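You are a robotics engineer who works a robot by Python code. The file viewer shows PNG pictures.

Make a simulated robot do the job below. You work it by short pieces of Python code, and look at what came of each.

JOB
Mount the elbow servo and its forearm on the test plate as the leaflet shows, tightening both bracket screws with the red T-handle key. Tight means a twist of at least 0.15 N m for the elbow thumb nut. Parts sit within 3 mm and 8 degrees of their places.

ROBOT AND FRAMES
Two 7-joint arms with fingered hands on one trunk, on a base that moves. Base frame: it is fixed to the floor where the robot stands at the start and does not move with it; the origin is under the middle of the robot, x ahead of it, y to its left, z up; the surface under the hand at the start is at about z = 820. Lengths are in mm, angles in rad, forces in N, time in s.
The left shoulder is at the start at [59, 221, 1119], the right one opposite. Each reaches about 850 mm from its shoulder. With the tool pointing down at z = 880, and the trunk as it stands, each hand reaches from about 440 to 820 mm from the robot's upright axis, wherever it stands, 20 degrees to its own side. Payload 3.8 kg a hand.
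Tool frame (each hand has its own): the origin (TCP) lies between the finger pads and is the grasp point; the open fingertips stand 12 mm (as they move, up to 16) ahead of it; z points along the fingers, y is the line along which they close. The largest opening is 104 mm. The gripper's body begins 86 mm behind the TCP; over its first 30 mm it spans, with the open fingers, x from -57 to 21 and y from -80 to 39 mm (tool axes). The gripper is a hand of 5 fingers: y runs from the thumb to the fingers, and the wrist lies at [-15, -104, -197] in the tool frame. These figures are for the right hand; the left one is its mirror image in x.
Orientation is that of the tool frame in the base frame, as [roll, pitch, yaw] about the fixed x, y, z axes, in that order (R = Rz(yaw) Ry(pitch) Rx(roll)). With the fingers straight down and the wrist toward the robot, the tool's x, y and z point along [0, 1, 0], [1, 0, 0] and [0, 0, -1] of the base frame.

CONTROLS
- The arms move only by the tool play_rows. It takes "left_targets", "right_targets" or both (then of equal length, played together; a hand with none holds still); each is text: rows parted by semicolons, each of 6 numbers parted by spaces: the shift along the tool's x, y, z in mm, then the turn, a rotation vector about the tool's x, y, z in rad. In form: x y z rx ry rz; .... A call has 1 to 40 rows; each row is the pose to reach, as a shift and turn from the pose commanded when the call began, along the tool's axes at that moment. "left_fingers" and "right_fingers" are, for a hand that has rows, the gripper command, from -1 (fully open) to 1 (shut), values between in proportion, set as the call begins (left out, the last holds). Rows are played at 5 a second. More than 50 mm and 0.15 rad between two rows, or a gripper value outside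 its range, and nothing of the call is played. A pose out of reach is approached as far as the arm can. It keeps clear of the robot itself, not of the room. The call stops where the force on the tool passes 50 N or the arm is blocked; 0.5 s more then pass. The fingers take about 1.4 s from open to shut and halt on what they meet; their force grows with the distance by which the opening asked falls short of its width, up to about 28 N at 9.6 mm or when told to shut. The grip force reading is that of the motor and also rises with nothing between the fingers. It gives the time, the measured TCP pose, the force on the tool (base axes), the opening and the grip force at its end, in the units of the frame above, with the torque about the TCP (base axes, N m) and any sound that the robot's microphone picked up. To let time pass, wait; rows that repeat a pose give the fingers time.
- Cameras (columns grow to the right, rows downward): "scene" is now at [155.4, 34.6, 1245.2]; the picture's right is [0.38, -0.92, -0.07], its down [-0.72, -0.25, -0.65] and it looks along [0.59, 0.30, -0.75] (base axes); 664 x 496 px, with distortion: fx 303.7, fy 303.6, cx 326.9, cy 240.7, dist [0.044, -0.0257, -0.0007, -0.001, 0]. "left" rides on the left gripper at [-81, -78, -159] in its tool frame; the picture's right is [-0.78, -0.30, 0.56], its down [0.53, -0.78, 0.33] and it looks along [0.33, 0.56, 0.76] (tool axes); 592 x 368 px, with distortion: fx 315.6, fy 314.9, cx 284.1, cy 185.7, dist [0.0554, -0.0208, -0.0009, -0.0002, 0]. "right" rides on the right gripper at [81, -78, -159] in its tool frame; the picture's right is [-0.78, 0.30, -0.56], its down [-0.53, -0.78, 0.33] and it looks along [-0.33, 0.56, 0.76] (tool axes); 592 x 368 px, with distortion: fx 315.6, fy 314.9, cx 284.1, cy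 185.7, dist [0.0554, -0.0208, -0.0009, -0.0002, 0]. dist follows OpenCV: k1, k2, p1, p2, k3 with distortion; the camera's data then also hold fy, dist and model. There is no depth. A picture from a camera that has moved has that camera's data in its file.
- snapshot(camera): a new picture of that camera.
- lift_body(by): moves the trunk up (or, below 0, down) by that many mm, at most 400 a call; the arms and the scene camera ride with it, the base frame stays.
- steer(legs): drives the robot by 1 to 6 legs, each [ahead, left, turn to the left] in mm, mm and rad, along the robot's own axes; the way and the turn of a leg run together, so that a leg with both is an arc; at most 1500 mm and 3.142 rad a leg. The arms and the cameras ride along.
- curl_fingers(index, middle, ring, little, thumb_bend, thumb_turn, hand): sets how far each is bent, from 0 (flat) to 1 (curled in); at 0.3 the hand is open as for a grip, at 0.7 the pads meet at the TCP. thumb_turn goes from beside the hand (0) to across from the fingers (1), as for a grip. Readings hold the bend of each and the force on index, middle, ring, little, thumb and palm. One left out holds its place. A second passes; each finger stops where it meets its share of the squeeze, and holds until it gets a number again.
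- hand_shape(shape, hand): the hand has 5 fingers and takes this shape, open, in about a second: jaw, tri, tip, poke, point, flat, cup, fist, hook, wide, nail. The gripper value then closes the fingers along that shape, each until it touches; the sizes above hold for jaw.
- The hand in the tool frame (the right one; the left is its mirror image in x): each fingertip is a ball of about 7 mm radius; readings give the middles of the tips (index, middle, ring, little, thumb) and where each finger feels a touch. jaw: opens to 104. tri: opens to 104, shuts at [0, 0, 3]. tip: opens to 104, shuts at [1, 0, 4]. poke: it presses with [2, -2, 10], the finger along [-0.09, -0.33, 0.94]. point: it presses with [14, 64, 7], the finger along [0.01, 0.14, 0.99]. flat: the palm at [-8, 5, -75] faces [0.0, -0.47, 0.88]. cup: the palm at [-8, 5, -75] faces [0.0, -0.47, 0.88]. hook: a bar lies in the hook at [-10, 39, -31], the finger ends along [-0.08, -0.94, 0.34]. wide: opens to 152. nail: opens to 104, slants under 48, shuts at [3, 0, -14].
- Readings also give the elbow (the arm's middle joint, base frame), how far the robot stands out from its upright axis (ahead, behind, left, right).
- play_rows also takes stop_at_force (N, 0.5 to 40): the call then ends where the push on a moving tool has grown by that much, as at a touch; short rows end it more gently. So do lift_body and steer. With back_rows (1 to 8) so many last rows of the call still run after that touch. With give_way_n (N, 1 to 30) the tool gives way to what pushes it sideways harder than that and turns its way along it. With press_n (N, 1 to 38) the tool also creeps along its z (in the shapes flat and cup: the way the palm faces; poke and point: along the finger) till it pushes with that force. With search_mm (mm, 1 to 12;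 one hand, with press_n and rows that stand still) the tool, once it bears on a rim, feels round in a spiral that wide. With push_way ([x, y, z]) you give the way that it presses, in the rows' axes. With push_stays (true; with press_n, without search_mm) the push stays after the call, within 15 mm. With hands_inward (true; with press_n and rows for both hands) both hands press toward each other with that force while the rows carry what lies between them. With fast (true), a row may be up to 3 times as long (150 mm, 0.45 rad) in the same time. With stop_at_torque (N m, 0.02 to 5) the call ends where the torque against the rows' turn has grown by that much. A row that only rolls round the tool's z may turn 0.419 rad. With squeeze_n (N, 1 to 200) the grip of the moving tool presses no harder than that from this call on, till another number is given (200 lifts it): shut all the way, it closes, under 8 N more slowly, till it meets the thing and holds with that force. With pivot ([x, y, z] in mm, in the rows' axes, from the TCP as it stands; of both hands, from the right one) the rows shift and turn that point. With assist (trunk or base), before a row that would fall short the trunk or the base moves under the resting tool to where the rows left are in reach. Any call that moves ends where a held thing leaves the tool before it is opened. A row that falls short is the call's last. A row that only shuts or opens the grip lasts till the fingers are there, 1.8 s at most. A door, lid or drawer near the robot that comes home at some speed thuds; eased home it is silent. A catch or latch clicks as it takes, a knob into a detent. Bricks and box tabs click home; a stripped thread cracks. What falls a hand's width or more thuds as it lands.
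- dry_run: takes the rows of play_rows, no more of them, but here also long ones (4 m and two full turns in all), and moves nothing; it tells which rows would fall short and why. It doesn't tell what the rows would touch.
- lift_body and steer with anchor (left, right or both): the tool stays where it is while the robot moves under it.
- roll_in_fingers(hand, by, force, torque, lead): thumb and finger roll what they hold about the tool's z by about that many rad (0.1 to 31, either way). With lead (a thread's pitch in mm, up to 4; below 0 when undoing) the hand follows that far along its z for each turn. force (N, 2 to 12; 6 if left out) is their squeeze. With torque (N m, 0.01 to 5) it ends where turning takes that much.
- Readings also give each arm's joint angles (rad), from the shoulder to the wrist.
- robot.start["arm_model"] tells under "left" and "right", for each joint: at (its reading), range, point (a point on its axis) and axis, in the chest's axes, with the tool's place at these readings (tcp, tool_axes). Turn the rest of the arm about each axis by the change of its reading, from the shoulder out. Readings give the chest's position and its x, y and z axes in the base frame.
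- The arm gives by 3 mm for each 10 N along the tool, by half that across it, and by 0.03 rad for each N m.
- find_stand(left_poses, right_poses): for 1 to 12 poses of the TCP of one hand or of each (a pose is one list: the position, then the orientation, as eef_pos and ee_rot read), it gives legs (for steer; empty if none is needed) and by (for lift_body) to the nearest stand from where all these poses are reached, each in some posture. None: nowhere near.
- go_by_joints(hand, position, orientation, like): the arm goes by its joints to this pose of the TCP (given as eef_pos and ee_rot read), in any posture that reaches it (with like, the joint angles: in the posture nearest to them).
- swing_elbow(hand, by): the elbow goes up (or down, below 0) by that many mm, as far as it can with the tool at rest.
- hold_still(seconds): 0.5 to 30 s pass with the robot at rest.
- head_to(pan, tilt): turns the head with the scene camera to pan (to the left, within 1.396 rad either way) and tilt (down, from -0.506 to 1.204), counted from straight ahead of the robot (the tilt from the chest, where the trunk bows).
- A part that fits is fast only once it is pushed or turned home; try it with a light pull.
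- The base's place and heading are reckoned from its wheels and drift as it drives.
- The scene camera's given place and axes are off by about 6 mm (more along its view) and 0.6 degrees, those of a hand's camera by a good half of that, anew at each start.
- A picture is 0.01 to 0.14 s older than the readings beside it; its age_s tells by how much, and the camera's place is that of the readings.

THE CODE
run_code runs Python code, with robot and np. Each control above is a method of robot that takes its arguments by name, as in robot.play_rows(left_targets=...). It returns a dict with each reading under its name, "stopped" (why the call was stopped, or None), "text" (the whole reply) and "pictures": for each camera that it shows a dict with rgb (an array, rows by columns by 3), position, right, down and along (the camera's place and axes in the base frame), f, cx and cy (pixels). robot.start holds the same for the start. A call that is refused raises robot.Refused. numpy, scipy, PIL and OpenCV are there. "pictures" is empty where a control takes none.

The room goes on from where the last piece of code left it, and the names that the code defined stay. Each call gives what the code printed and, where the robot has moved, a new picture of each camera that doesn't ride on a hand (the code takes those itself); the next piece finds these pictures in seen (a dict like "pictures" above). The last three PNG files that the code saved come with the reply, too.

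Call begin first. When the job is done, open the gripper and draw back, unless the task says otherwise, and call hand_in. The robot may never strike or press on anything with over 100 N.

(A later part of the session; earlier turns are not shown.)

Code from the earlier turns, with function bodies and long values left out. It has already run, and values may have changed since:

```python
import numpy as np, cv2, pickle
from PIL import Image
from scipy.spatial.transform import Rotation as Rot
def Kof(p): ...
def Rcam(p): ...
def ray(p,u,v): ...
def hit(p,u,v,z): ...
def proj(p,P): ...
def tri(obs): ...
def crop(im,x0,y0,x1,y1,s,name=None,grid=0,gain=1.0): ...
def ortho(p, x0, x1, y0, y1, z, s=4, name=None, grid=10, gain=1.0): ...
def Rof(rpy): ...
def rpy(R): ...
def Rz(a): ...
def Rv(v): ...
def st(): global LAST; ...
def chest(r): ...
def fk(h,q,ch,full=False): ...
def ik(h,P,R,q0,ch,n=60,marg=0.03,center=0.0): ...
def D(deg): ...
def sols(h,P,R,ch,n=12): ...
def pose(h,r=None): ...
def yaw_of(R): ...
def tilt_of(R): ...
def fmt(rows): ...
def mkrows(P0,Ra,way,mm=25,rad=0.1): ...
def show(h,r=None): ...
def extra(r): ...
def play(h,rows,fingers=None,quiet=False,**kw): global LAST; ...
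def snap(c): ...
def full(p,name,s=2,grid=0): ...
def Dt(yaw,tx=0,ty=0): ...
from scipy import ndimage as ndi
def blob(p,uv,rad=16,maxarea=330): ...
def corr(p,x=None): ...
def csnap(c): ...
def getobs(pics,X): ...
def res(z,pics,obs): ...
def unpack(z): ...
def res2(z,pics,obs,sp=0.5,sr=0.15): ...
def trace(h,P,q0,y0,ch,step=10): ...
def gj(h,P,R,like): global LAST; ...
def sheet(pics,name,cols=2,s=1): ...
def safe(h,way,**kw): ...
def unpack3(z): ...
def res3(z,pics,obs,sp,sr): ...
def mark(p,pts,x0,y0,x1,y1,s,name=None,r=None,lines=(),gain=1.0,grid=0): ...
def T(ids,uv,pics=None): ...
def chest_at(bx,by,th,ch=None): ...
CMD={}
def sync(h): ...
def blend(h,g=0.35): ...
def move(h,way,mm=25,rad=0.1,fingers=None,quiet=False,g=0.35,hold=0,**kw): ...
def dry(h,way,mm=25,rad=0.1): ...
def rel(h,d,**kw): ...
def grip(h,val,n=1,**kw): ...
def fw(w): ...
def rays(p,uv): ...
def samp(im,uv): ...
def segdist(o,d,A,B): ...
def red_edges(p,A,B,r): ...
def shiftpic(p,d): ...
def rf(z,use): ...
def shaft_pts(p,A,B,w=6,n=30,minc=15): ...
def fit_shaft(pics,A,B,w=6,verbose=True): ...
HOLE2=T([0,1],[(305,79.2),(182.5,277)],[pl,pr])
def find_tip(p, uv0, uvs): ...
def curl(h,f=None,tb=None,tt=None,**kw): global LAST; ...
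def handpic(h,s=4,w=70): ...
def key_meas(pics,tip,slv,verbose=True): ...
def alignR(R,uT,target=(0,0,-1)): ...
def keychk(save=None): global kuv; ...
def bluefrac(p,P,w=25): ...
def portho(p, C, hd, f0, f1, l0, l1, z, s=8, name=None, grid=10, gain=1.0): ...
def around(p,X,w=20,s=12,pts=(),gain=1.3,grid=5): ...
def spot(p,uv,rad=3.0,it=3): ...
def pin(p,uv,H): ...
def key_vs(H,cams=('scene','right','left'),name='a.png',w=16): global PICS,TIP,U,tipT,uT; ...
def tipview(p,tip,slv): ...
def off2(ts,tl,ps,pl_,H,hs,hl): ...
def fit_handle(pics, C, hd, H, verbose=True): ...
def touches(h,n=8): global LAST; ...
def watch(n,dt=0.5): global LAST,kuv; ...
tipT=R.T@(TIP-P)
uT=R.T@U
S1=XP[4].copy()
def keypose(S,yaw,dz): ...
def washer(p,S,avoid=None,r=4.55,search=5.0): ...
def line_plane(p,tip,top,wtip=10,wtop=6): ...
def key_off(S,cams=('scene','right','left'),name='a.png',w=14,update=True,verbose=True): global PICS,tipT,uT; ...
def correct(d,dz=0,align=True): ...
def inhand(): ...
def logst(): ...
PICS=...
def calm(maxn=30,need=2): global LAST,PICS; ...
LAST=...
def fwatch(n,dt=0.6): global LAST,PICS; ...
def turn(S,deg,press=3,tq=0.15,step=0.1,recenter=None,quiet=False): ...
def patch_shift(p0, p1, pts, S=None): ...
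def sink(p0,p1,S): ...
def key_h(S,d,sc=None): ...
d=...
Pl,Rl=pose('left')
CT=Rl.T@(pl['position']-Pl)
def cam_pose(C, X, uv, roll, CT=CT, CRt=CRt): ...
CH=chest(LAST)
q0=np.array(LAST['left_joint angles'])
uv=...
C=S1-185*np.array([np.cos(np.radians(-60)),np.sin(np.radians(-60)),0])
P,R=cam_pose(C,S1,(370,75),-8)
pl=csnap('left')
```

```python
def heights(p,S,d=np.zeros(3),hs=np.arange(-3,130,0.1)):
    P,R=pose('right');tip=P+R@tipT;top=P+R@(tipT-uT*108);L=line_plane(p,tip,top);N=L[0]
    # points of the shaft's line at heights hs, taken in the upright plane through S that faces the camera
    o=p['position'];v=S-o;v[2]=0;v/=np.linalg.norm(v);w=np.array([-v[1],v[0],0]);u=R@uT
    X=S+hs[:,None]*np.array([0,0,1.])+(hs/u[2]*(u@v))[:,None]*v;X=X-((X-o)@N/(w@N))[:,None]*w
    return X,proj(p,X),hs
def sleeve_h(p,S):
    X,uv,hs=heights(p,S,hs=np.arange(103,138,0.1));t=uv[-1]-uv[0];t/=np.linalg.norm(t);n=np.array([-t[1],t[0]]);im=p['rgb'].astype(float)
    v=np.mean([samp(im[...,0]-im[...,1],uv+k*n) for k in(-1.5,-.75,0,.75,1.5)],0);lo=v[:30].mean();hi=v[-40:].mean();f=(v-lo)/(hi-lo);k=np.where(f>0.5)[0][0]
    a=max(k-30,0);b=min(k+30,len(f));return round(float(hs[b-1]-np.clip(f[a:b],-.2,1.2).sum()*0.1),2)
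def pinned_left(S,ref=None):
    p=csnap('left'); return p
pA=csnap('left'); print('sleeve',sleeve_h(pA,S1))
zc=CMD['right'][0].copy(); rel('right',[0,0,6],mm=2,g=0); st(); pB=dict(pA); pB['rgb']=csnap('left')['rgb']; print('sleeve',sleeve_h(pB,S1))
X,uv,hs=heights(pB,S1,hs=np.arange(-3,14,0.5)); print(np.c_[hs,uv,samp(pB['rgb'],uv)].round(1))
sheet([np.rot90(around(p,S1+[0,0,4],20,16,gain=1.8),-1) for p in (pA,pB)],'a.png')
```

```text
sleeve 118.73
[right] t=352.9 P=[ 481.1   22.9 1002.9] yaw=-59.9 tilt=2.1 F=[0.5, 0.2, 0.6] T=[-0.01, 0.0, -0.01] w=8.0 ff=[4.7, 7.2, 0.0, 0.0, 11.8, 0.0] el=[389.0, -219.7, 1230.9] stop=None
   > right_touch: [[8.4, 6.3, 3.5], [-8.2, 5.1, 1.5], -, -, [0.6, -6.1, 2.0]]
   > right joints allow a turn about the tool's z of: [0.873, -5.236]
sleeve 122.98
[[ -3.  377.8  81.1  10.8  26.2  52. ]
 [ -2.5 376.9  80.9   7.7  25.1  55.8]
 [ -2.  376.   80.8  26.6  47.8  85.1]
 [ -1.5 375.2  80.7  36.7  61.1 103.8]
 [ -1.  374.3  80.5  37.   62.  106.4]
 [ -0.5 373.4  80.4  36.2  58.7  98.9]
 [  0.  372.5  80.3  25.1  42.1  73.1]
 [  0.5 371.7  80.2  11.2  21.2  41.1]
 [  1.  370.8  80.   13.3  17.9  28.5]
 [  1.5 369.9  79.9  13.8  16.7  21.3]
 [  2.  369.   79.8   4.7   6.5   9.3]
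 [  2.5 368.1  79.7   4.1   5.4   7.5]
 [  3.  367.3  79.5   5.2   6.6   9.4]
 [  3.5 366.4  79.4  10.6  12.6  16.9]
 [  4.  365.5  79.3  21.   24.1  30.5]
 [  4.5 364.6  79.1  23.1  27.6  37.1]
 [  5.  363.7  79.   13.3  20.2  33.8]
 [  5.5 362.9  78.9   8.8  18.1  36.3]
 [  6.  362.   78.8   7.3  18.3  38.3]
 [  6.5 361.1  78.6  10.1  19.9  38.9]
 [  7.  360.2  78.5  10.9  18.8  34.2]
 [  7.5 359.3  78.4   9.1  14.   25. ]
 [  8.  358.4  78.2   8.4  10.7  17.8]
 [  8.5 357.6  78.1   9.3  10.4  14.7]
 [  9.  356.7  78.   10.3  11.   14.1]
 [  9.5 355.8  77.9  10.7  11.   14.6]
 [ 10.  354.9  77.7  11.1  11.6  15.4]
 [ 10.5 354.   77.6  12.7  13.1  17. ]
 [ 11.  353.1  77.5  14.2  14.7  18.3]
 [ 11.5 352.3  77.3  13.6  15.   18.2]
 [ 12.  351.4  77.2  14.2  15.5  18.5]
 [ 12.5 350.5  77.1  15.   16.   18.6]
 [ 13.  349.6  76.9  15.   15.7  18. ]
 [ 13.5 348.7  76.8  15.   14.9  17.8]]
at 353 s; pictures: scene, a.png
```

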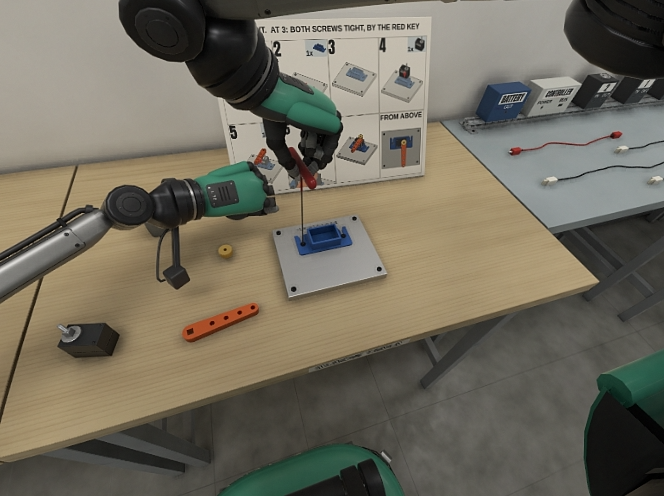

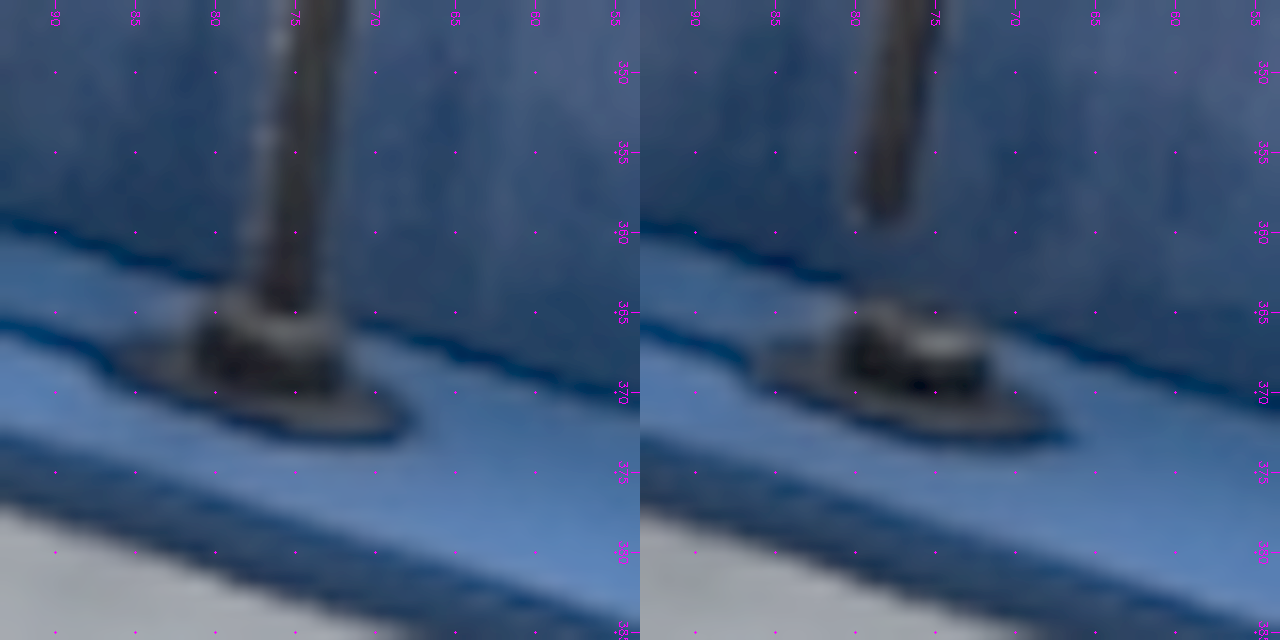

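```python
REFA=pA
def rewind(S,y_to,dz=5):
    P0,Ra=CMD['right'];y0=yaw_of(Ra);dy=(y_to-y0)%360;tip=P0+Ra@tipT+[0,0,dz]
    move('right',[(P0+[0,0,dz],None)],mm=3,quiet=True,g=0)
    n=int(np.ceil(dy/120))
    for k in range(1,n+1):
        way=[]
        for f in np.linspace(0,1,9)[1:]:
            R=alignR(D(y0+dy*(k-1+f)/n),uT);way.append((np.r_[S[:2],tip[2]]-R@tipT,R))
        move('right',way,mm=30,rad=0.14,quiet=True,g=0.3)
    show('right')
def enter(S,verbose=True):
    global d
    d=key_off(S,verbose=False,name=None)
    for i in range(6):
        h=sleeve_h(PICS[2],S)
        correct(d,float(np.clip(H0+2.8-h,-5,3)) if i<3 else 0,align=(i==0)); d=key_off(S,verbose=False,name=None)
        if np.linalg.norm(d)<0.35 and h<H0+6 and i>0: break
    for i in range(7):
        correct(d*0.7,-1.2,align=False); d=key_off(S,verbose=False,name=None); print('   h',sleeve_h(PICS[2],S),'Fz',LAST['right_force'][2],'zc',CMD['right'][0][2].round(1))
        if LAST['right_force'][2]>1.8 or np.linalg.norm(d)>0.9: break
H0=118.7
rewind(S1,180); d=key_off(S1); print(sleeve_h(PICS[2],S1))
```

```text
[right] t=361.3 P=[ 483.2   24.1 1008. ] yaw=179.8 tilt=1.8 F=[-1.0, -0.3, 0.5] T=[-0.01, -0.01, 0.01] w=6.7 ff=[4.7, 6.0, 0.0, 0.0, 10.4, 0.0] el=[398.3, -223.8, 1184.8] stop=None
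   scene: n=[ 0.04 -1.  ] off=-1.22 pts=48 e=0.02 nw=22
   right: n=[0.7  0.71] off=-1.94 pts=46 e=0.03 nw=28
   left: n=[-0.87 -0.5 ] off=2.96 pts=42 e=0.02 nw=32
offset [-4.01  1.12] res [-0.03 -0.07 -0.04] dir [-0.017  0.001 -1.   ] tip dz 8.5
130.07
at 361 s; pictures: scene, a.png
```

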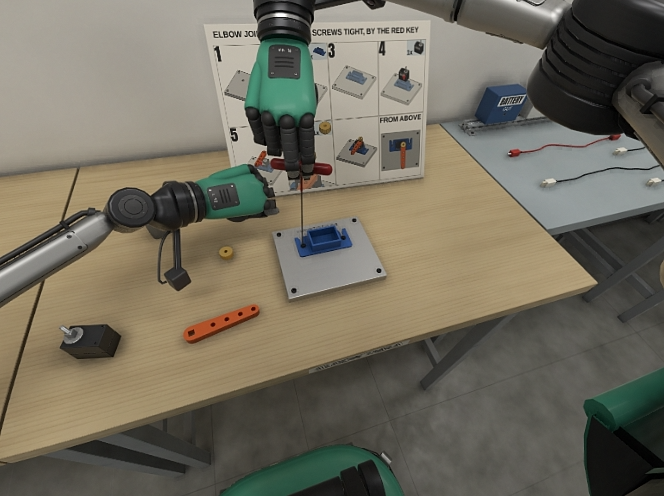

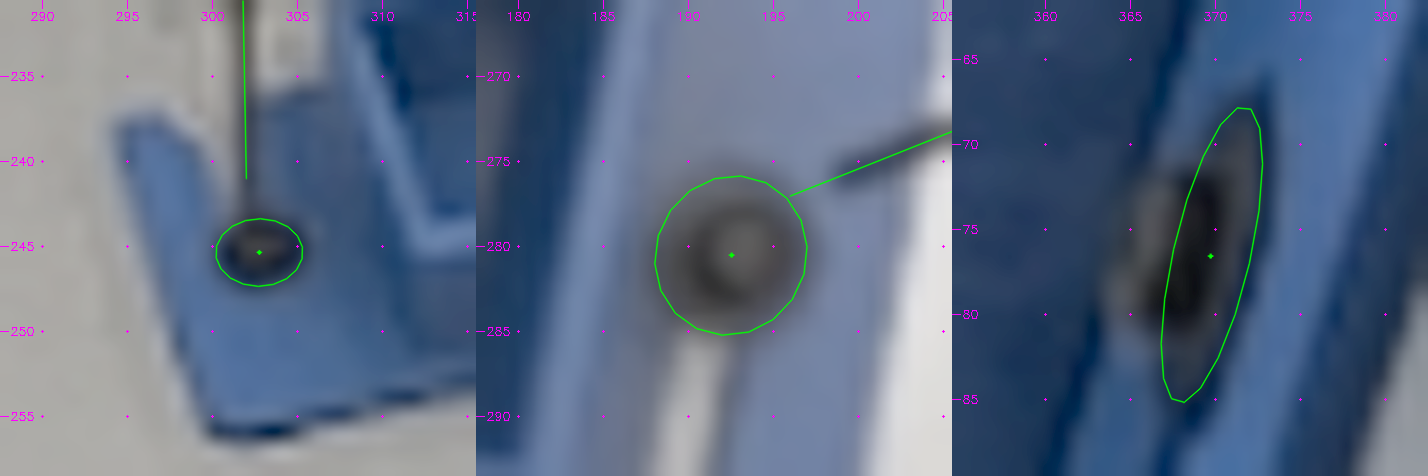

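```python
_sleeve=sleeve_h
def sleeve_h(p,S):
    c,_=washer(p,S); return _sleeve(pin(p,c,S),S)
sv=(LAST,uT.copy(),tipT.copy())
def hA(p,S):
    # height for an old picture: line search around the upright through S
    c,_=washer(p,S);q=pin(p,c,S);L=line_plane(q,S+[0,0,3],S+[0,0,110]);N=L[0];o=q['position'];v=S-o;v[2]=0;v/=np.linalg.norm(v);w=np.array([-v[1],v[0],0]);hs=np.arange(103,138,0.1)
    X=S+hs[:,None]*np.array([0,0,1.]);X=X-((X-o)@N/(w@N))[:,None]*w;uv=proj(q,X);im=q['rgb'].astype(float);t=uv[-1]-uv[0];t/=np.linalg.norm(t);n=np.array([-t[1],t[0]])
    v=np.mean([samp(im[...,0]-im[...,1],uv+k*n) for k in(-1.5,-.75,0,.75,1.5)],0);lo=v[:30].mean();hi=v[-40:].mean();f=(v-lo)/(hi-lo);k=np.where(f>0.5)[0][0];a=max(k-30,0);b=min(k+30,len(f));return hs[b-1]-np.clip(f[a:b],-.2,1.2).sum()*0.1
H0=hA(REFA,S1); print(H0,hA(pB,S1))
enter(S1)
sheet([np.rot90(around(p,S1+[0,0,4],20,16,gain=1.8),-1) for p in (REFA,PICS[2])],'a.png')
```

```text
117.53131729384694 121.92672745588649
offset [-4.    1.06] res [-0.02 -0.05  0.03] dir [-0.018  0.001 -1.   ] tip dz 8.5
offset [ 1.45 -0.81] res [-0.09 -0.2   0.13] dir [-0.005  0.003 -1.   ] tip dz 4.5
offset [2.22 0.26] res [ 0.05 -0.11 -0.07] dir [ 0.012  0.008 -1.   ] tip dz 2.2
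offset [0.54 0.42] res [ 0.03 -0.07 -0.04] dir [ 0.012  0.009 -1.   ] tip dz 2.9
offset [-0.14  0.34] res [-0.03  0.05  0.03] dir [ 0.013  0.01  -1.   ] tip dz 2.9
offset [-0.89 -0.68] res [0.01 0.01 0.01] dir [ 0.01  0.01 -1.  ] tip dz 1.7
offset [-0.9  -0.73] res [0.01 0.01 0.01] dir [ 0.011  0.01  -1.   ] tip dz 1.7
offset [0.5  0.75] res [-0.04 -0.09  0.06] dir [ 0.01   0.011 -1.   ] tip dz 1.9
   h 120.61 Fz 0.2 zc 1001.2
at 365 s; pictures: scene, a.png
```

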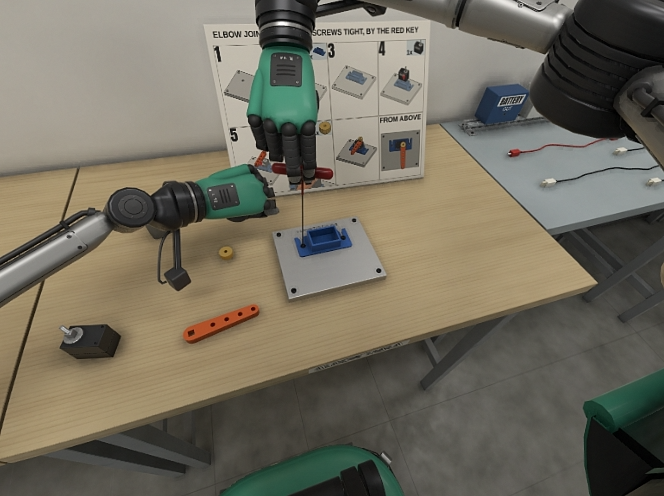

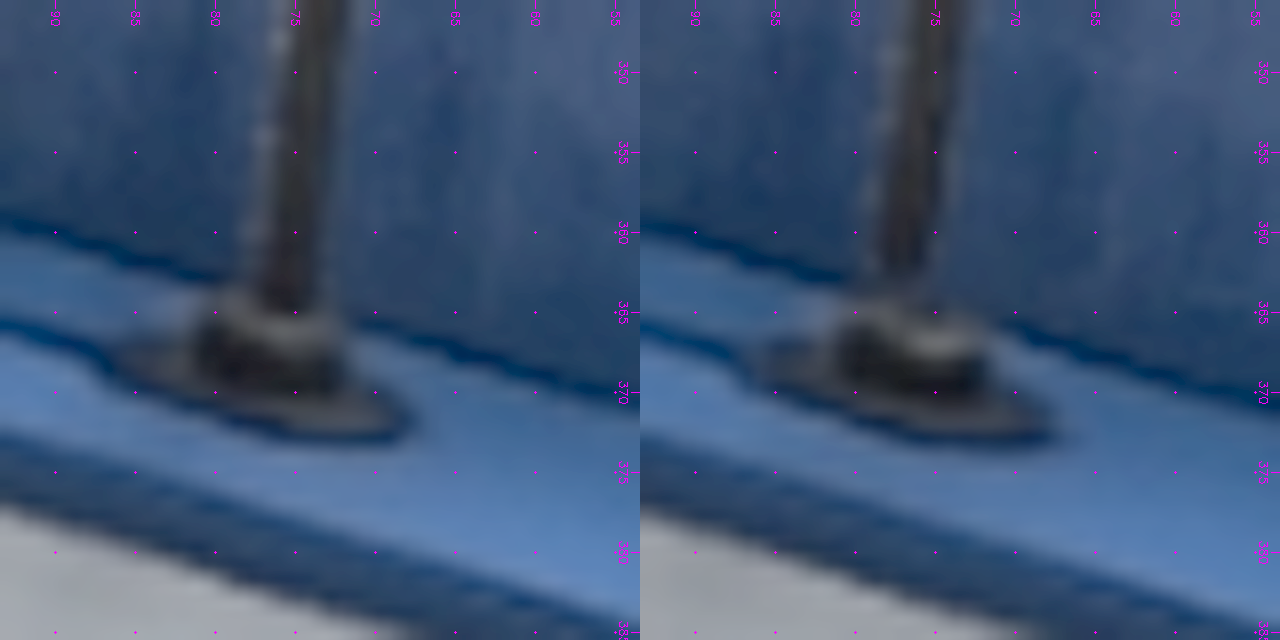

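```python
def meas(S):
    global d
    import io,contextlib
    with contextlib.redirect_stdout(io.StringIO()): d=key_off(S,verbose=False,name=None)
    h=sleeve_h(PICS[2],S); print(f"   t={LAST['time_s']} off={d[:2].round(2)} h={h} Fz={LAST['right_force'][2]} zc={CMD['right'][0][2]:.1f} dir={(pose('right')[1]@uT)[:2]} ff={LAST['right_finger forces'][:2]}"); return h
def creep_in(S,tol=0.4,n=25):
    h=meas(S)
    for i in range(n):
        e=np.linalg.norm(d)
        if LAST['right_force'][2]>1.8 and h<H0+2.2: return e<0.8
        if e<tol or (h<H0+1.2 and e<0.8): dz=-1.0
        else: dz=float(np.clip(H0+2.7-h,-4,1.5))*0.6
        correct(d*(0.5 if e<2 else 0.8),dz,align=False); h=meas(S)
    return False
print(creep_in(S1))
sheet([np.rot90(around(p,S1+[0,0,4],20,16,gain=1.8),-1) for p in (REFA,PICS[2])],'a.png')
```

```text
t=364.8 off=[0.5  0.74] h=120.54 Fz=0.2 zc=1001.2 dir=[0.01  0.011] ff=[4.3, 6.2]
   t=365.1 off=[-0.73  0.92] h=120.62 Fz=-0.1 zc=1001.0 dir=[0.001 0.011] ff=[4.2, 6.0]
   t=365.7 off=[-0.12 -0.6 ] h=119.5 Fz=-0.8 zc=1000.8 dir=[0.005 0.008] ff=[4.2, 6.2]
   t=366.2 off=[-0.01  0.97] h=119.38 Fz=0.1 zc=1001.2 dir=[0.001 0.011] ff=[4.2, 6.0]
   t=366.5 off=[-0.07  1.02] h=119.31 Fz=0.5 zc=1001.7 dir=[0.002 0.011] ff=[4.1, 6.1]
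   t=366.9 off=[-0.53 -0.62] h=119.92 Fz=-0.3 zc=1002.3 dir=[0.004 0.006] ff=[4.2, 6.0]
   t=367.2 off=[-0.55 -0.55] h=119.6 Fz=-0.1 zc=1002.5 dir=[0.005 0.005] ff=[4.2, 6.0]
   t=367.8 off=[-0.08 -0.23] h=120.49 Fz=-0.6 zc=1002.8 dir=[0.005 0.008] ff=[4.2, 6.1]
   t=368.3 off=[0.3  0.24] h=120.17 Fz=-0.3 zc=1001.8 dir=[0.004 0.01 ] ff=[4.2, 6.2]
   t=368.8 off=[-0.02  0.48] h=118.54 Fz=0.2 zc=1000.8 dir=[-0.002  0.011] ff=[4.1, 6.1]
   t=369.3 off=[-0.02  0.46] h=117.34 Fz=0.7 zc=999.8 dir=[-0.004  0.018] ff=[4.6, 6.3]
   t=369.6 off=[0.12 0.37] h=117.65 Fz=-0.5 zc=998.8 dir=[-0.003  0.019] ff=[4.6, 6.3]
   t=370.0 off=[0.02 0.45] h=117.8 Fz=2.6 zc=997.8 dir=[0.002 0.018] ff=[4.8, 6.4]
True
at 370 s; pictures: scene, a.png
```

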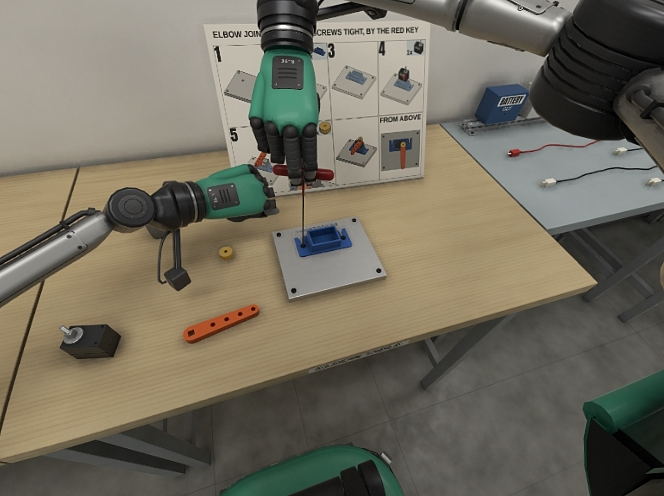

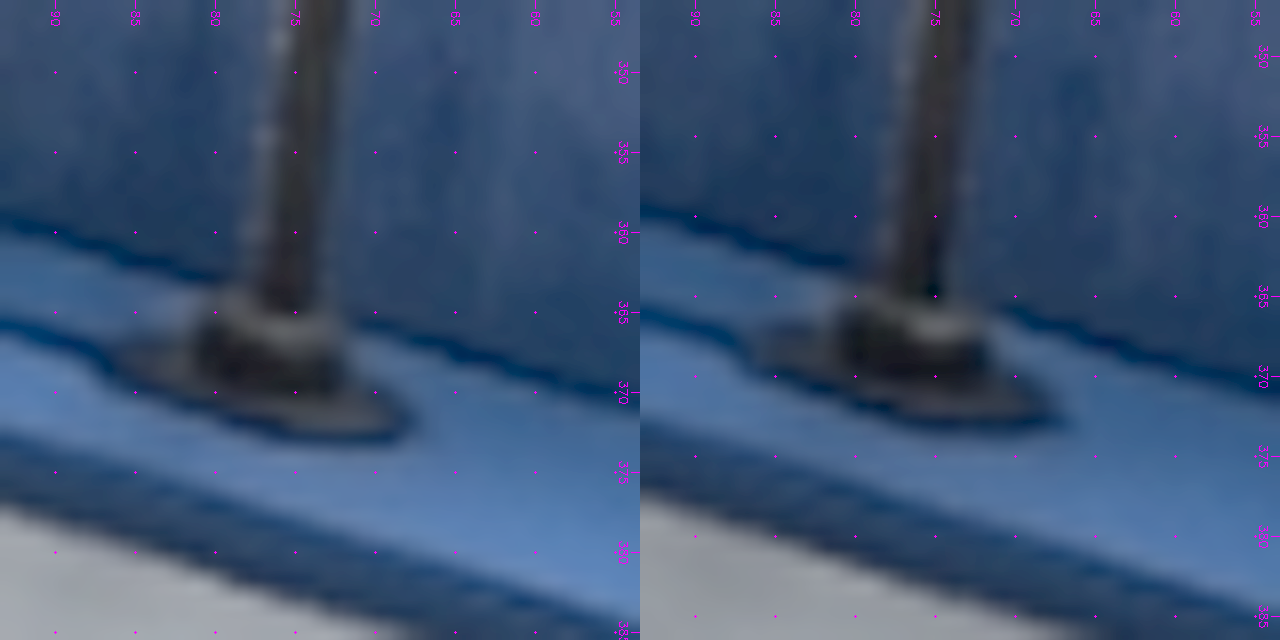

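```python
def sink(p0,p1,S):
    c,_=washer(p0,S);dn=proj(p0,S-[0,0,1])[0]-proj(p0,S)[0];dnu=dn/np.linalg.norm(dn);nn=np.array([-dnu[1],dnu[0]])
    X,Y=np.meshgrid(np.arange(-45,46.),np.arange(-45,46.));q=np.c_[X.ravel(),Y.ravel()];a_=q@dnu;b_=q@nn;k=p0['f']/((S-p0['position'])@p0['along'])
    a=patch_shift(p0,p1,c+q[(np.abs(b_)<18*k)&(a_>3.5*k)&(a_<10*k)],S)
    b=patch_shift(p0,p1,c+q[(np.abs(b_)<3.8*k)&(a_>-1.2*k)&(a_<2.3*k)],S)
    s_=round((b-a)@dnu/np.linalg.norm(dn),2);print('   sink mm',s_,'side px',round((b-a)@nn,2),'frame',a.round(2));return s_
REF2=PICS[2]; sink(REFA,REF2,S1)
def stroke(S,total,part=60,press=4,tq=0.15,ref=None):
    done=0
    while done<total-1:
        u=pose('right')[1]@uT
        turn(S,min(part,total-done),press=press,tq=tq,recenter=u*157*0.6,quiet=True); show('right'); done+=part
        for l in LAST['text'].split('\n'):
            if not l.startswith(('left','right','time_s','trunk travel','robot x','stands out','chest ','head pan','stopped')): print('   >',l)
        meas(S)
        if ref is not None: sink(ref,PICS[2],S)
        if LAST['stopped'] or np.linalg.norm(d)>1.3: break
stroke(S1,240,ref=REFA)
sheet([np.rot90(around(p,S1+[0,0,4],20,16,gain=1.8),-1) for p in (REFA,PICS[2])],'a.png')
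```

```text
sink mm 0.13 side px -0.76 frame [0.25 0.34]
[right] t=372.7 P=[480.6  23.8 997.1] yaw=120.1 tilt=1.1 F=[0.0, -0.6, 5.4] T=[-0.02, 0.02, -0.01] w=7.7 ff=[4.5, 6.9, 0.0, 0.0, 11.3, 0.0] el=[369.6, -331.0, 1169.4] stop=None
   t=372.7 off=[-0.04 -0.03] h=117.37 Fz=5.4 zc=995.9 dir=[ 0.016 -0.01 ] ff=[4.5, 6.9]
   sink mm 0.11 side px -0.75 frame [0.53 1.05]
[right] t=375.4 P=[484.1  24.8 996.7] yaw=60.0 tilt=1.1 F=[-1.4, -0.6, 3.9] T=[-0.05, 0.01, 0.05] w=8.5 ff=[4.9, 6.8, 0.0, 0.0, 11.1, 0.0] el=[331.6, -385.6, 1187.9] stop=None
   t=375.4 off=[-0.37  0.36] h=117.7 Fz=3.9 zc=995.5 dir=[ 0.002 -0.009] ff=[4.9, 6.8]
   sink mm 0.14 side px -0.93 frame [0.18 1.02]
[right] t=378.0 P=[485.   22.8 997.2] yaw=-0.1 tilt=1.2 F=[0.5, 0.2, 4.6] T=[-0.02, 0.03, 0.04] w=8.5 ff=[4.7, 6.2, 0.0, 0.0, 10.4, 0.0] el=[369.8, -326.5, 1205.5] stop=None
   t=378.0 off=[-0.11  0.47] h=118.04 Fz=4.6 zc=996.0 dir=[-0.009 -0.001] ff=[4.7, 6.2]
   sink mm 0.25 side px -2.0 frame [-0.03  1.61]
[right] t=380.6 P=[483.5  21.6 997.4] yaw=-60.1 tilt=0.8 F=[-0.5, 0.7, 4.9] T=[0.01, -0.03, -0.01] w=8.5 ff=[4.9, 6.0, 0.0, 0.1, 10.4, 0.0] el=[388.3, -222.2, 1220.8] stop=None
   t=380.6 off=[-0.05  0.09] h=117.59 Fz=4.9 zc=996.2 dir=[-0.005 -0.003] ff=[4.9, 6.0]
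   sink mm 0.21 side px -1.7 frame [-0.01  1.37]
at 381 s; pictures: scene, a.png
```

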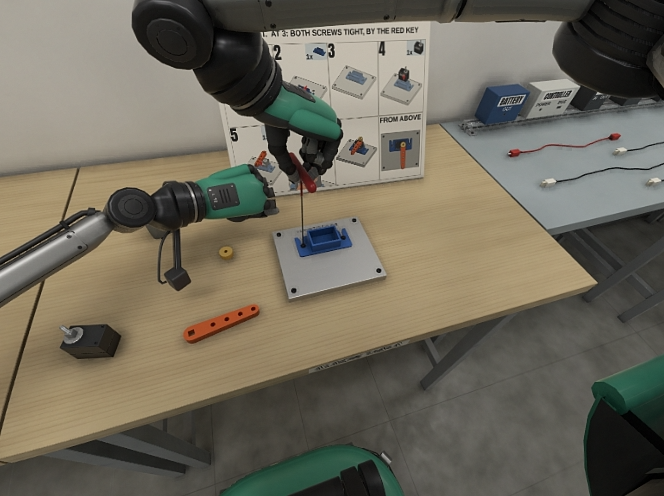

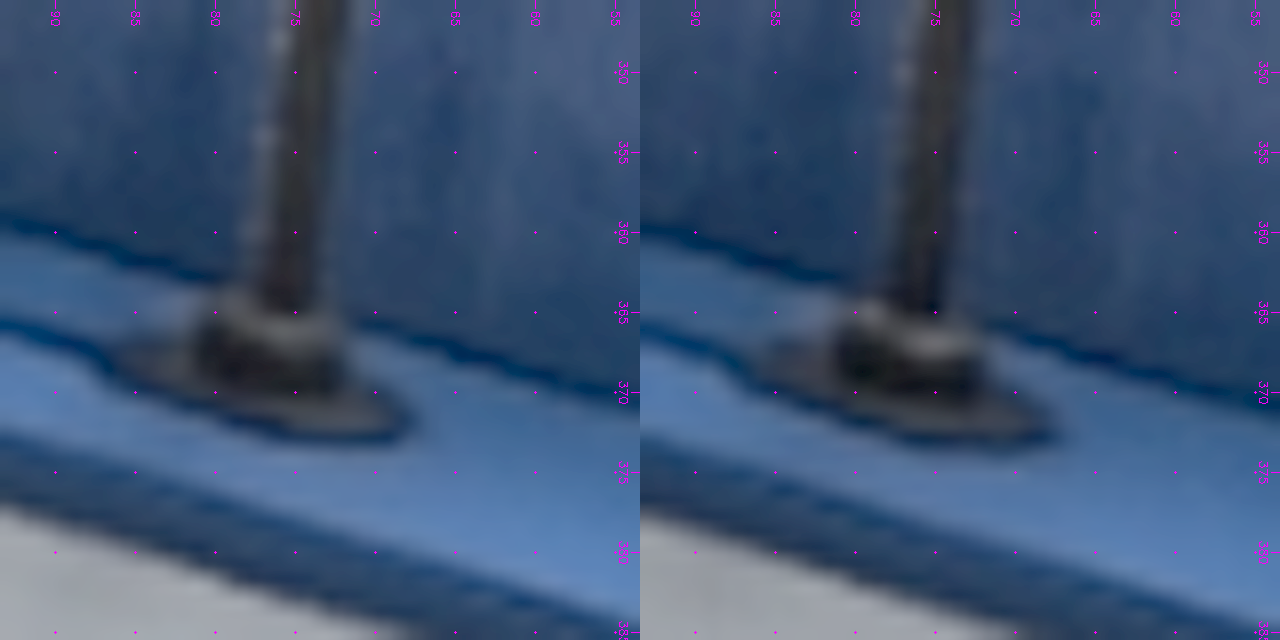

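```python
def sink(p0,p1,S,ret=False):
    c,_=washer(p0,S);dn=proj(p0,S-[0,0,1])[0]-proj(p0,S)[0];dnu=dn/np.linalg.norm(dn);nn=np.array([-dnu[1],dnu[0]])
    X,Y=np.meshgrid(np.arange(-60,61.),np.arange(-60,61.));q=np.c_[X.ravel(),Y.ravel()];a_=q@dnu;b_=q@nn;k=p0['f']/((S-p0['position'])@p0['along'])
    pts=c+q;im=p0['rgb'].astype(float);bl=ndi.binary_dilation((im[...,2]-im[...,0])>25,iterations=3)
    ok=(pts[:,0]>2)&(pts[:,1]>2)&(pts[:,0]<im.shape[1]-3)&(pts[:,1]<im.shape[0]-3)
    m=ok&(samp(bl.astype(float),pts)>0.5)&~((np.abs(b_)<6.5*k)&(a_<3*k))&(a_>-8*k)
    a=patch_shift(p0,p1,pts[m],S)
    b=patch_shift(p0,p1,pts[((np.abs(b_)<5.5*k)&(a_>-1.2*k)&(a_<2.0*k))],S)
    s_=round((b-a)@dnu/np.linalg.norm(dn),2);print('   sink mm',s_,'side px',round((b-a)@nn,2),'frame',a.round(2));return s_
REF3=PICS[2]
sink(REFA,pB,S1); sink(REFA,REF2,S1); sink(REFA,REF3,S1)
sheet([np.rot90(around(p,S1+[0,0,4],50,7,gain=1.6,grid=0),-1) for p in (REFA,REF3)],'a.png')
```

```text
sink mm 0.06 side px -0.23 frame [ 0.4 -0.4]
   sink mm 0.06 side px -0.15 frame [ 0.47 -0.35]
   sink mm 0.06 side px -0.25 frame [ 0.44 -0.06]
at 381 s; pictures: a.png
```

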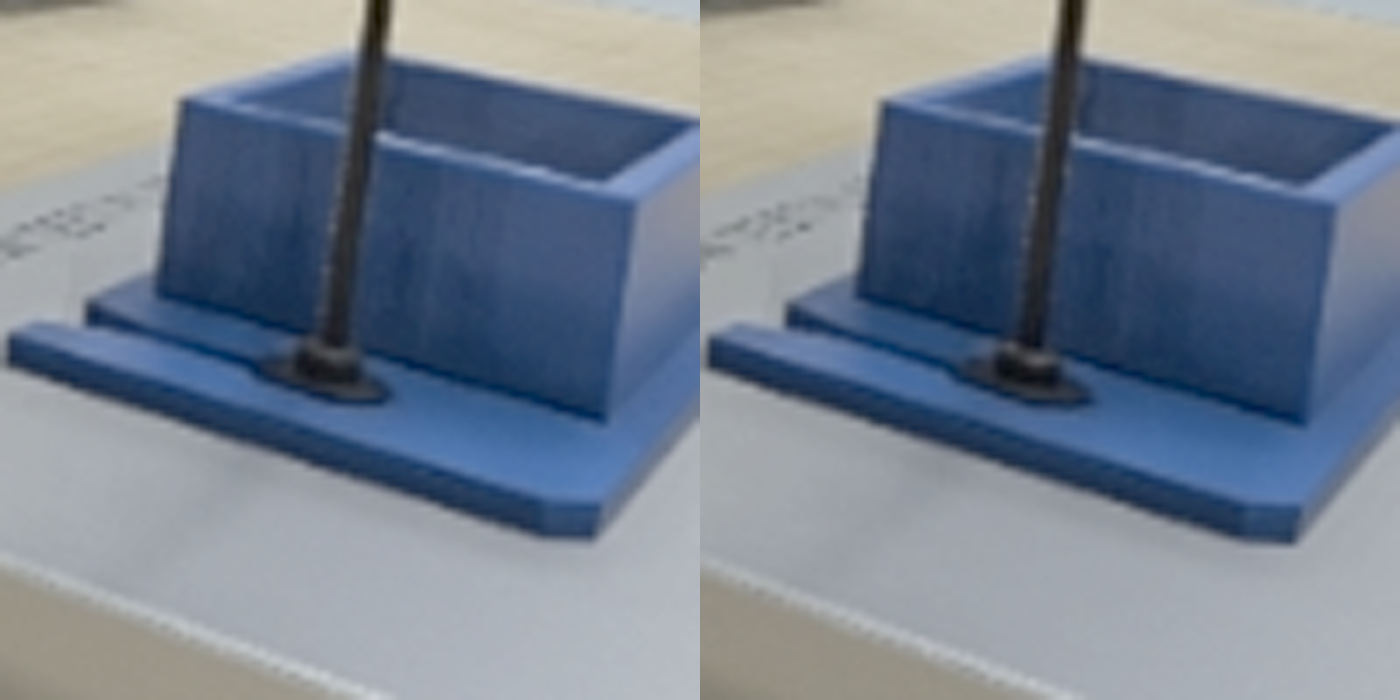

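```python
def hend(p):
    im=p['rgb'].astype(float);red=(im[...,0]-im[...,1])/(im[...,0]+im[...,1]+1);m=np.zeros(red.shape,bool);m[150:225,200:300]=True
    Y,X=np.mgrid[:red.shape[0],:red.shape[1]];w=np.clip((red-0.2)/0.15,0,1)*m*((X-243)*0.8+(Y-207)*0.6<14)
    return np.array([(w*X).sum(),(w*Y).sum()])/w.sum()
def tz(n=8):
    global LAST
    v=[]
    for i in range(n): LAST=robot.hold_still(seconds=0.5); v.append(LAST['right_wrist_torque'][2])
    return round(float(np.mean(v)),3)
print('start',hend(csnap('right')),tz())
for dg in (-30,-30,30,-30,-30,30,30):
    turn(S1,dg,press=6,tq=0.15,step=0.05,quiet=True); h=meas(S1); print(dg,hend(PICS[1]),LAST['right_wrist_torque'],LAST['stopped'])
print(tz())
```

```text
start [244.326 209.217] 0.004
Traceback (most recent call last):
  File "code85", line 6, in meas
    h=sleeve_h(PICS[2],S); print(f"   t={LAST['time_s']} off={d[:2].round(2)} h={h} Fz={LAST['right_force'][2]} zc={CMD['right'][0][2]:.1f} dir={(pose('right')[1]@uT)[:2]} ff={LAST['right_finger forces'][:2]}"); return h
  File "code84", line 4, in sleeve_h
    c,_=washer(p,S); return _sleeve(pin(p,c,S),S)
                            ~~~~~~~^^^^^^^^^^^^^^
  File "code82", line 9, in sleeve_h
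    X,uv,hs=heights(p,S,hs=np.arange(103,138,0.1));t=uv[-1]-uv[0];t/=np.linalg.norm(t);n=np.array([-t[1],t[0]]);im=p['rgb'].astype(float)
            ~~~~~~~^^^^^^^^^^^^^^^^^^^^^^^^^^^^^^^
  File "code82", line 3, in heights
    P,R=pose('right');tip=P+R@tipT;top=P+R@(tipT-uT*108);L=line_plane(p,tip,top);N=L[0]
                                                                                   ~^^^
TypeError: 'NoneType' object is not subscriptable
at 387 s; pictures: scene
```

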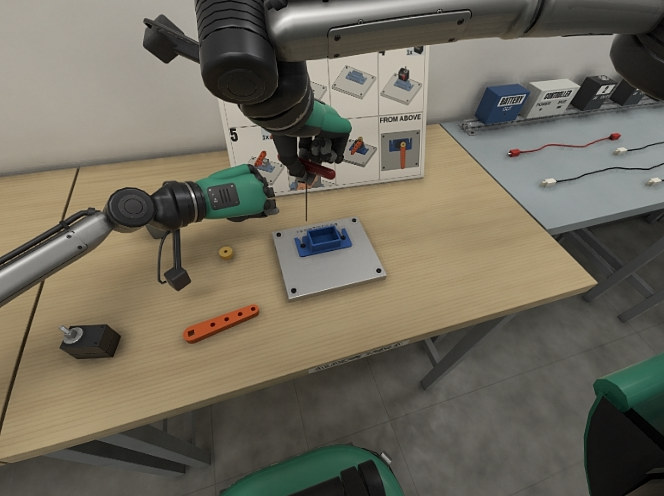

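```python
show('right'); extra(LAST); print(LAST['right_fingertips'],CMD['right'][0])
pl=csnap('left');pr=csnap('right'); Image.fromarray(np.rot90(crop(pl,0,0,450,260,2.5,gain=1.4),-1)).save('a.png'); crop(pr,130,150,400,368,4,'b.png',20,1.4)
```

```text
[right] t=387.4 P=[485.8  20.8 988.4] yaw=-30.2 tilt=0.7 F=[0.2, 1.1, -0.4] T=[-0.01, 0.03, -0.01] w=3.8 ff=[0.7, 0.2, 0.1, 0.1, 0.1, 0.0] el=[384.2, -270.6, 1215.8] stop=None
   > right_touch: [[7.5, 9.3, -14.7], -, -, -, -]
   > right joints allow a turn about the tool's z of: [1.396, -4.712]
[[8.1, 6.2, 2.1], [-8.6, 2.5, 2.1], [-25.6, -3.7, -64.3], [-36.2, -4.5, -70.3], [0.9, 0.3, -0.5]] [484.805  21.375 986.6  ]
at 387 s; pictures: a.png, b.png
```

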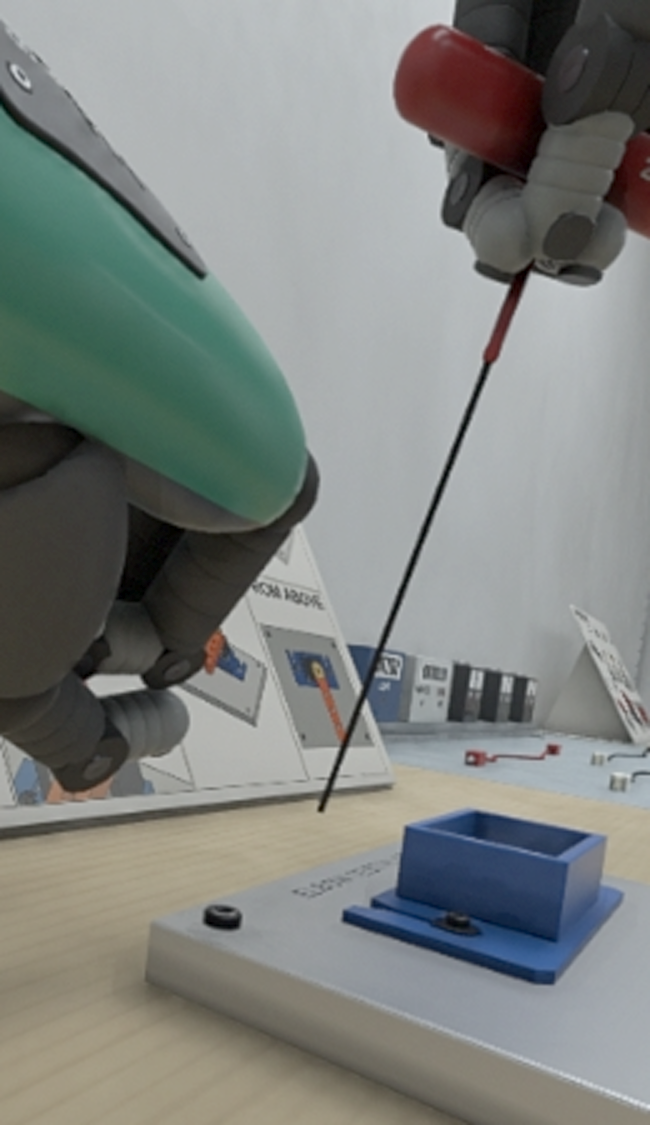

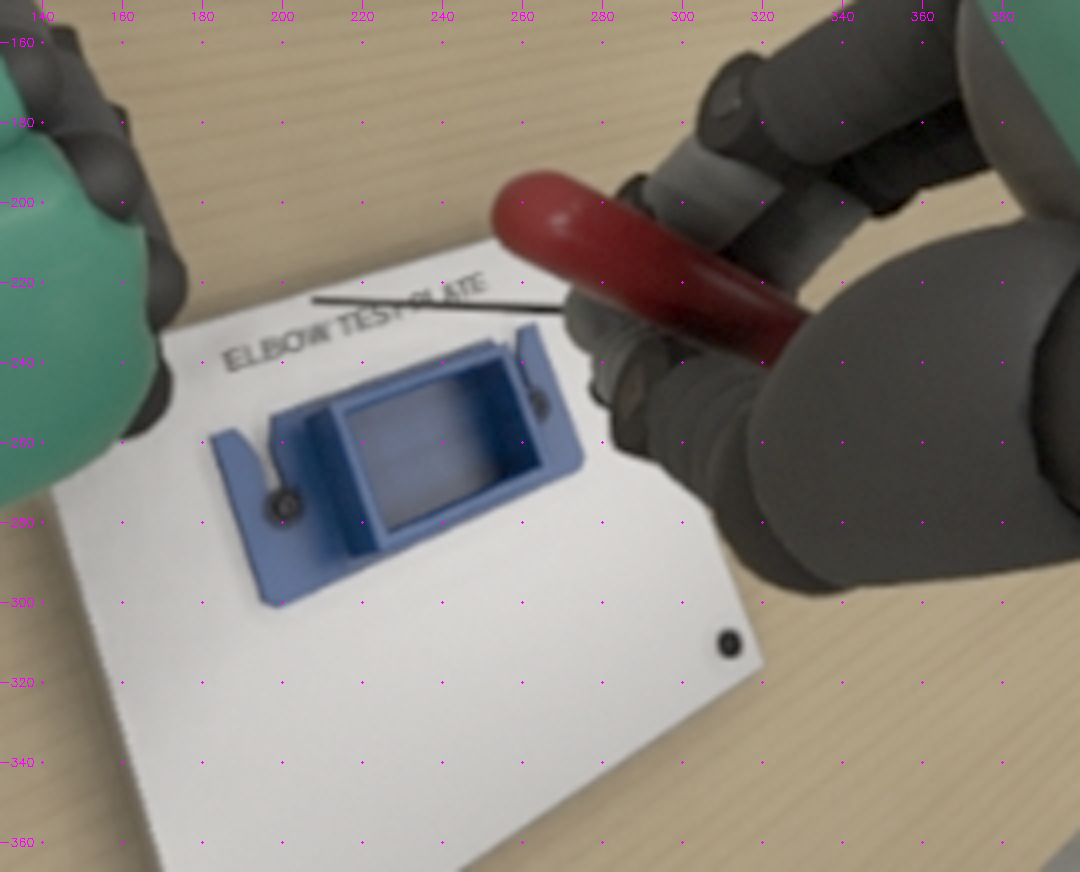

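```python
sync('right'); rel('right',[0,0,30],mm=6,g=0); LAST=robot.hold_still(seconds=1.5); show('right'); print(LAST['right_fingertips'],LAST.get('right_touch'))
pl=csnap('left');pr=csnap('right');sc=csnap('scene'); Image.fromarray(np.rot90(crop(pl,0,0,450,260,2.5,gain=1.4,grid=20),-1)).save('a.png'); crop(pr,130,150,400,368,4,'b.png',20,1.4)
```

```text
[right] t=388.8 P=[ 485.    20.1 1020.2] yaw=-30.2 tilt=0.7 F=[0.5, 0.0, -0.1] T=[0.0, 0.0, -0.02] w=2.3 ff=[1.0, 0.6, 0.1, 0.0, 0.0, 0.0] el=[377.2, -271.6, 1246.5] stop=None
   > right_touch: [[9.2, 9.5, -13.9], [-10.3, 11.9, -11.6], -, -, -]
   > right joints allow a turn about the tool's z of: [1.571, -4.712]
[right] t=390.3 P=[ 485.3   20.1 1020. ] yaw=-30.2 tilt=0.7 F=[0.0, 1.2, -0.9] T=[0.02, 0.0, 0.03] w=2.3 ff=[1.0, 0.6, 0.0, 0.0, 0.1, 0.1] el=[377.2, -271.6, 1246.5] stop=None
[[7.9, 4.9, 1.8], [-10.8, 2.1, 3.0], [-25.6, -3.7, -64.3], [-36.2, -4.5, -70.3], [1.2, 1.2, 0.4]] [[9.2, 9.4, -14.3], [-10.2, 12.1, -11.6], None, None, None]
at 390 s; pictures: scene, a.png, b.png
```

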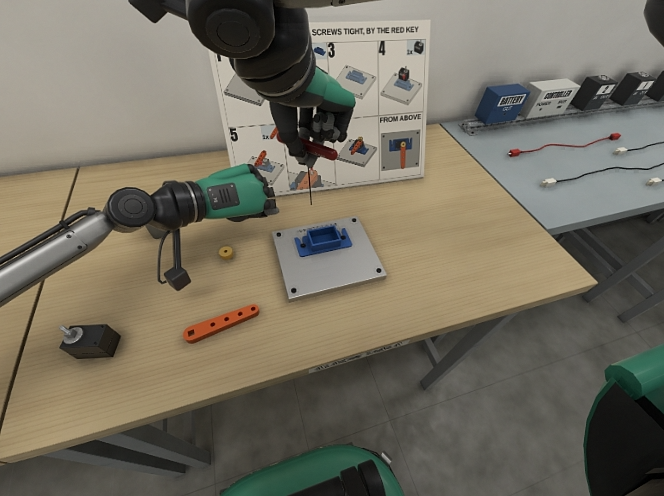

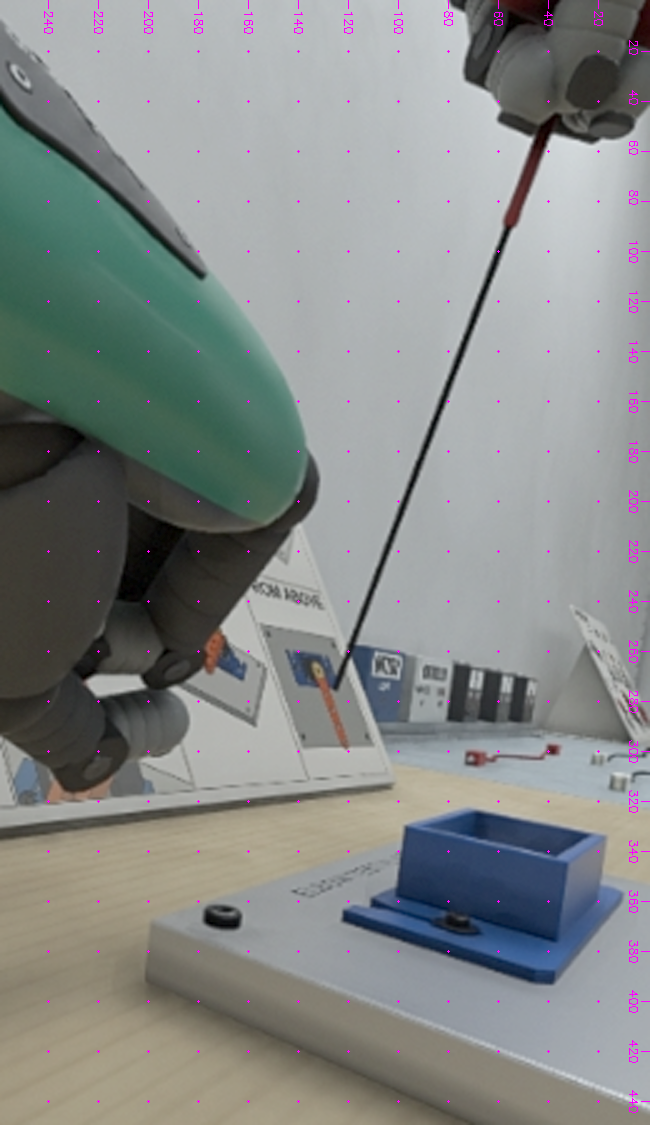

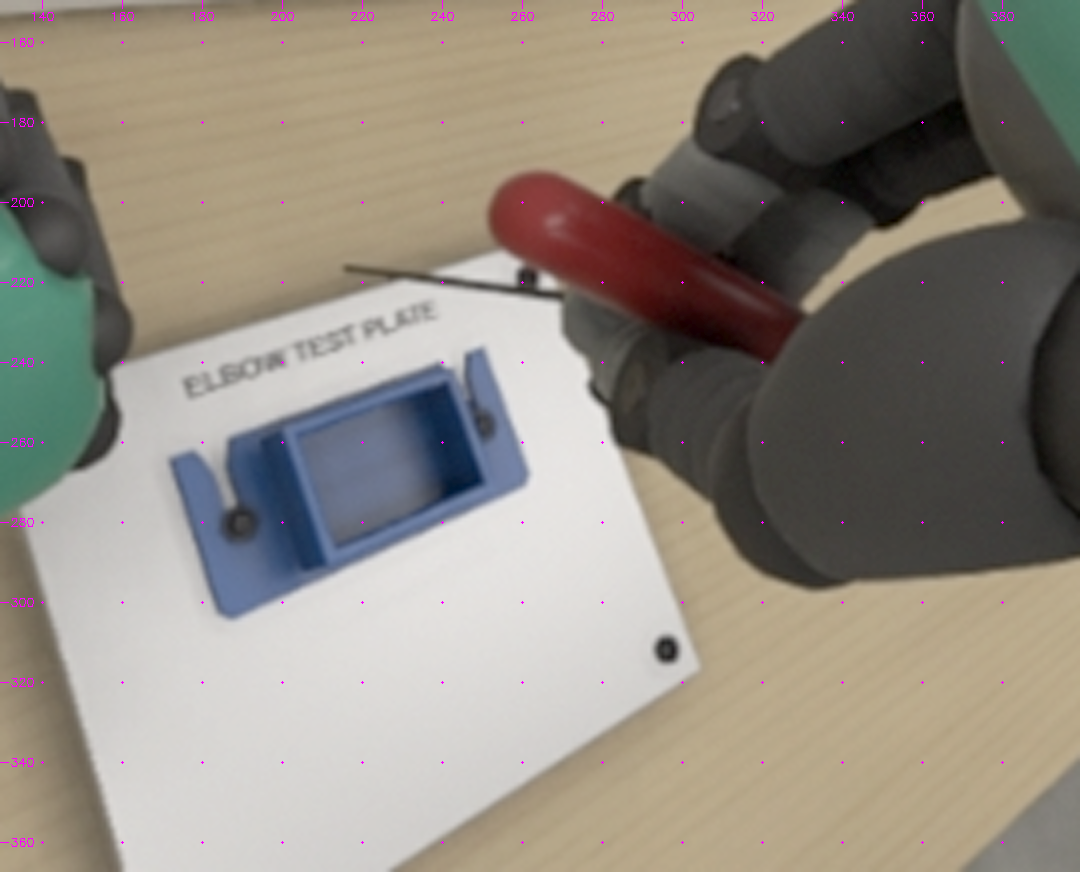

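```python
TIP=T([0,1,2],[(311.2,204.8),(215.6,216.5),(275.3,125.0)],[sc,pr,pl]); P,R=pose('right')
top=P+R@[0,5,-15]; TIP,U=key_meas([sc,pr,pl],TIP,TIP+(top-TIP)*0.68); tipT=R.T@(TIP-P); uT=R.T@U; print(tipT,uT,tipT-uT*159)
LOWVIEW=(CMD['left'][0].copy(),CMD['left'][1].copy())
safe('left',[(LOWVIEW[0]+[0,20,45],None),([520,160,930],D(-80)),([470,330,960],D(-65)),([490,440,890],D(-65))],mm=20,rad=0.08,quiet=True); show('left')
LAST=robot.head_to(pan=0.25,tilt=0.65)
def holdpose(yaw,dz):
    R=alignR(D(yaw),uT); return HOLE2+[0,0,dz]-R@tipT,R
Pk,Rk=holdpose(35,45); print(dry('right',[(Pk,Rk),holdpose(35,-30)])['text'].split('\n')[0])
R1=alignR(D(0),uT)
safe('right',[([490,40,1060],R1),(Pk,Rk)],mm=15,rad=0.06); st()
P,R=pose('right'); PICS=[csnap(c) for c in ('scene','right','left')]
TIP,U=key_meas(PICS,P+R@tipT,P+R@(tipT-uT*105)); tipT=R.T@(TIP-P); uT=R.T@U; print(tipT,uT,tipT-uT*159)
sheet([around(p,HOLE2+[0,0,15],35,7,[HOLE2,TIP]) for p in PICS],'a.png',3)
```

```text
[538.389   9.02  885.191] [1.91, 1.3, 1.35]
tip [538.526   9.234 885.738] [1.12, 0.55, 0.98] dir [ 0.317 -0.04  -0.948] [array([310.8, 204.2]), array([216.3, 216.7]), array([275.2, 125.6])]
[ 16.344  50.164 134.884] [0.117 0.285 0.951] [ -2.239   4.886 -16.396]
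[left] t=396.8 P=[490.4 439.4 891.6] yaw=-65.5 tilt=0.1 F=[-0.2, 0.3, -0.4] T=[-0.04, 0.01, -0.05] w=0.1 ff=[0.1, 0.1, 0.0, 0.0, 0.1, 0.1] el=[137.3, 471.9, 1090.4] stop=None
every row is in reach
[right] t=404.3 P=[ 516.3  285.9 1052.5] yaw=34.1 tilt=17.7 F=[-0.1, 0.3, -0.2] T=[-0.01, 0.02, 0.0] w=2.1 ff=[1.3, 0.6, 0.1, 0.0, 0.0, 0.0] el=[335.6, -27.6, 1214.5] stop=None
   > right_touch: [[7.8, 9.3, -14.5], [-9.7, 12.3, -12.2], -, -, -]
   > right joints allow a turn about the tool's z of: [0.349, -0.698]
tip [524.894 293.172 906.928] [0.32, 0.78, 0.72] dir [-0.005  0.022 -1.   ] [array([324.8, 207.7]), array([214. , 213.9]), array([249.9,  61.9])]
[ 18.439  51.313 135.435] [0.138 0.288 0.948] [ -3.58    5.524 -15.229]
at 405 s; pictures: scene, a.png
```

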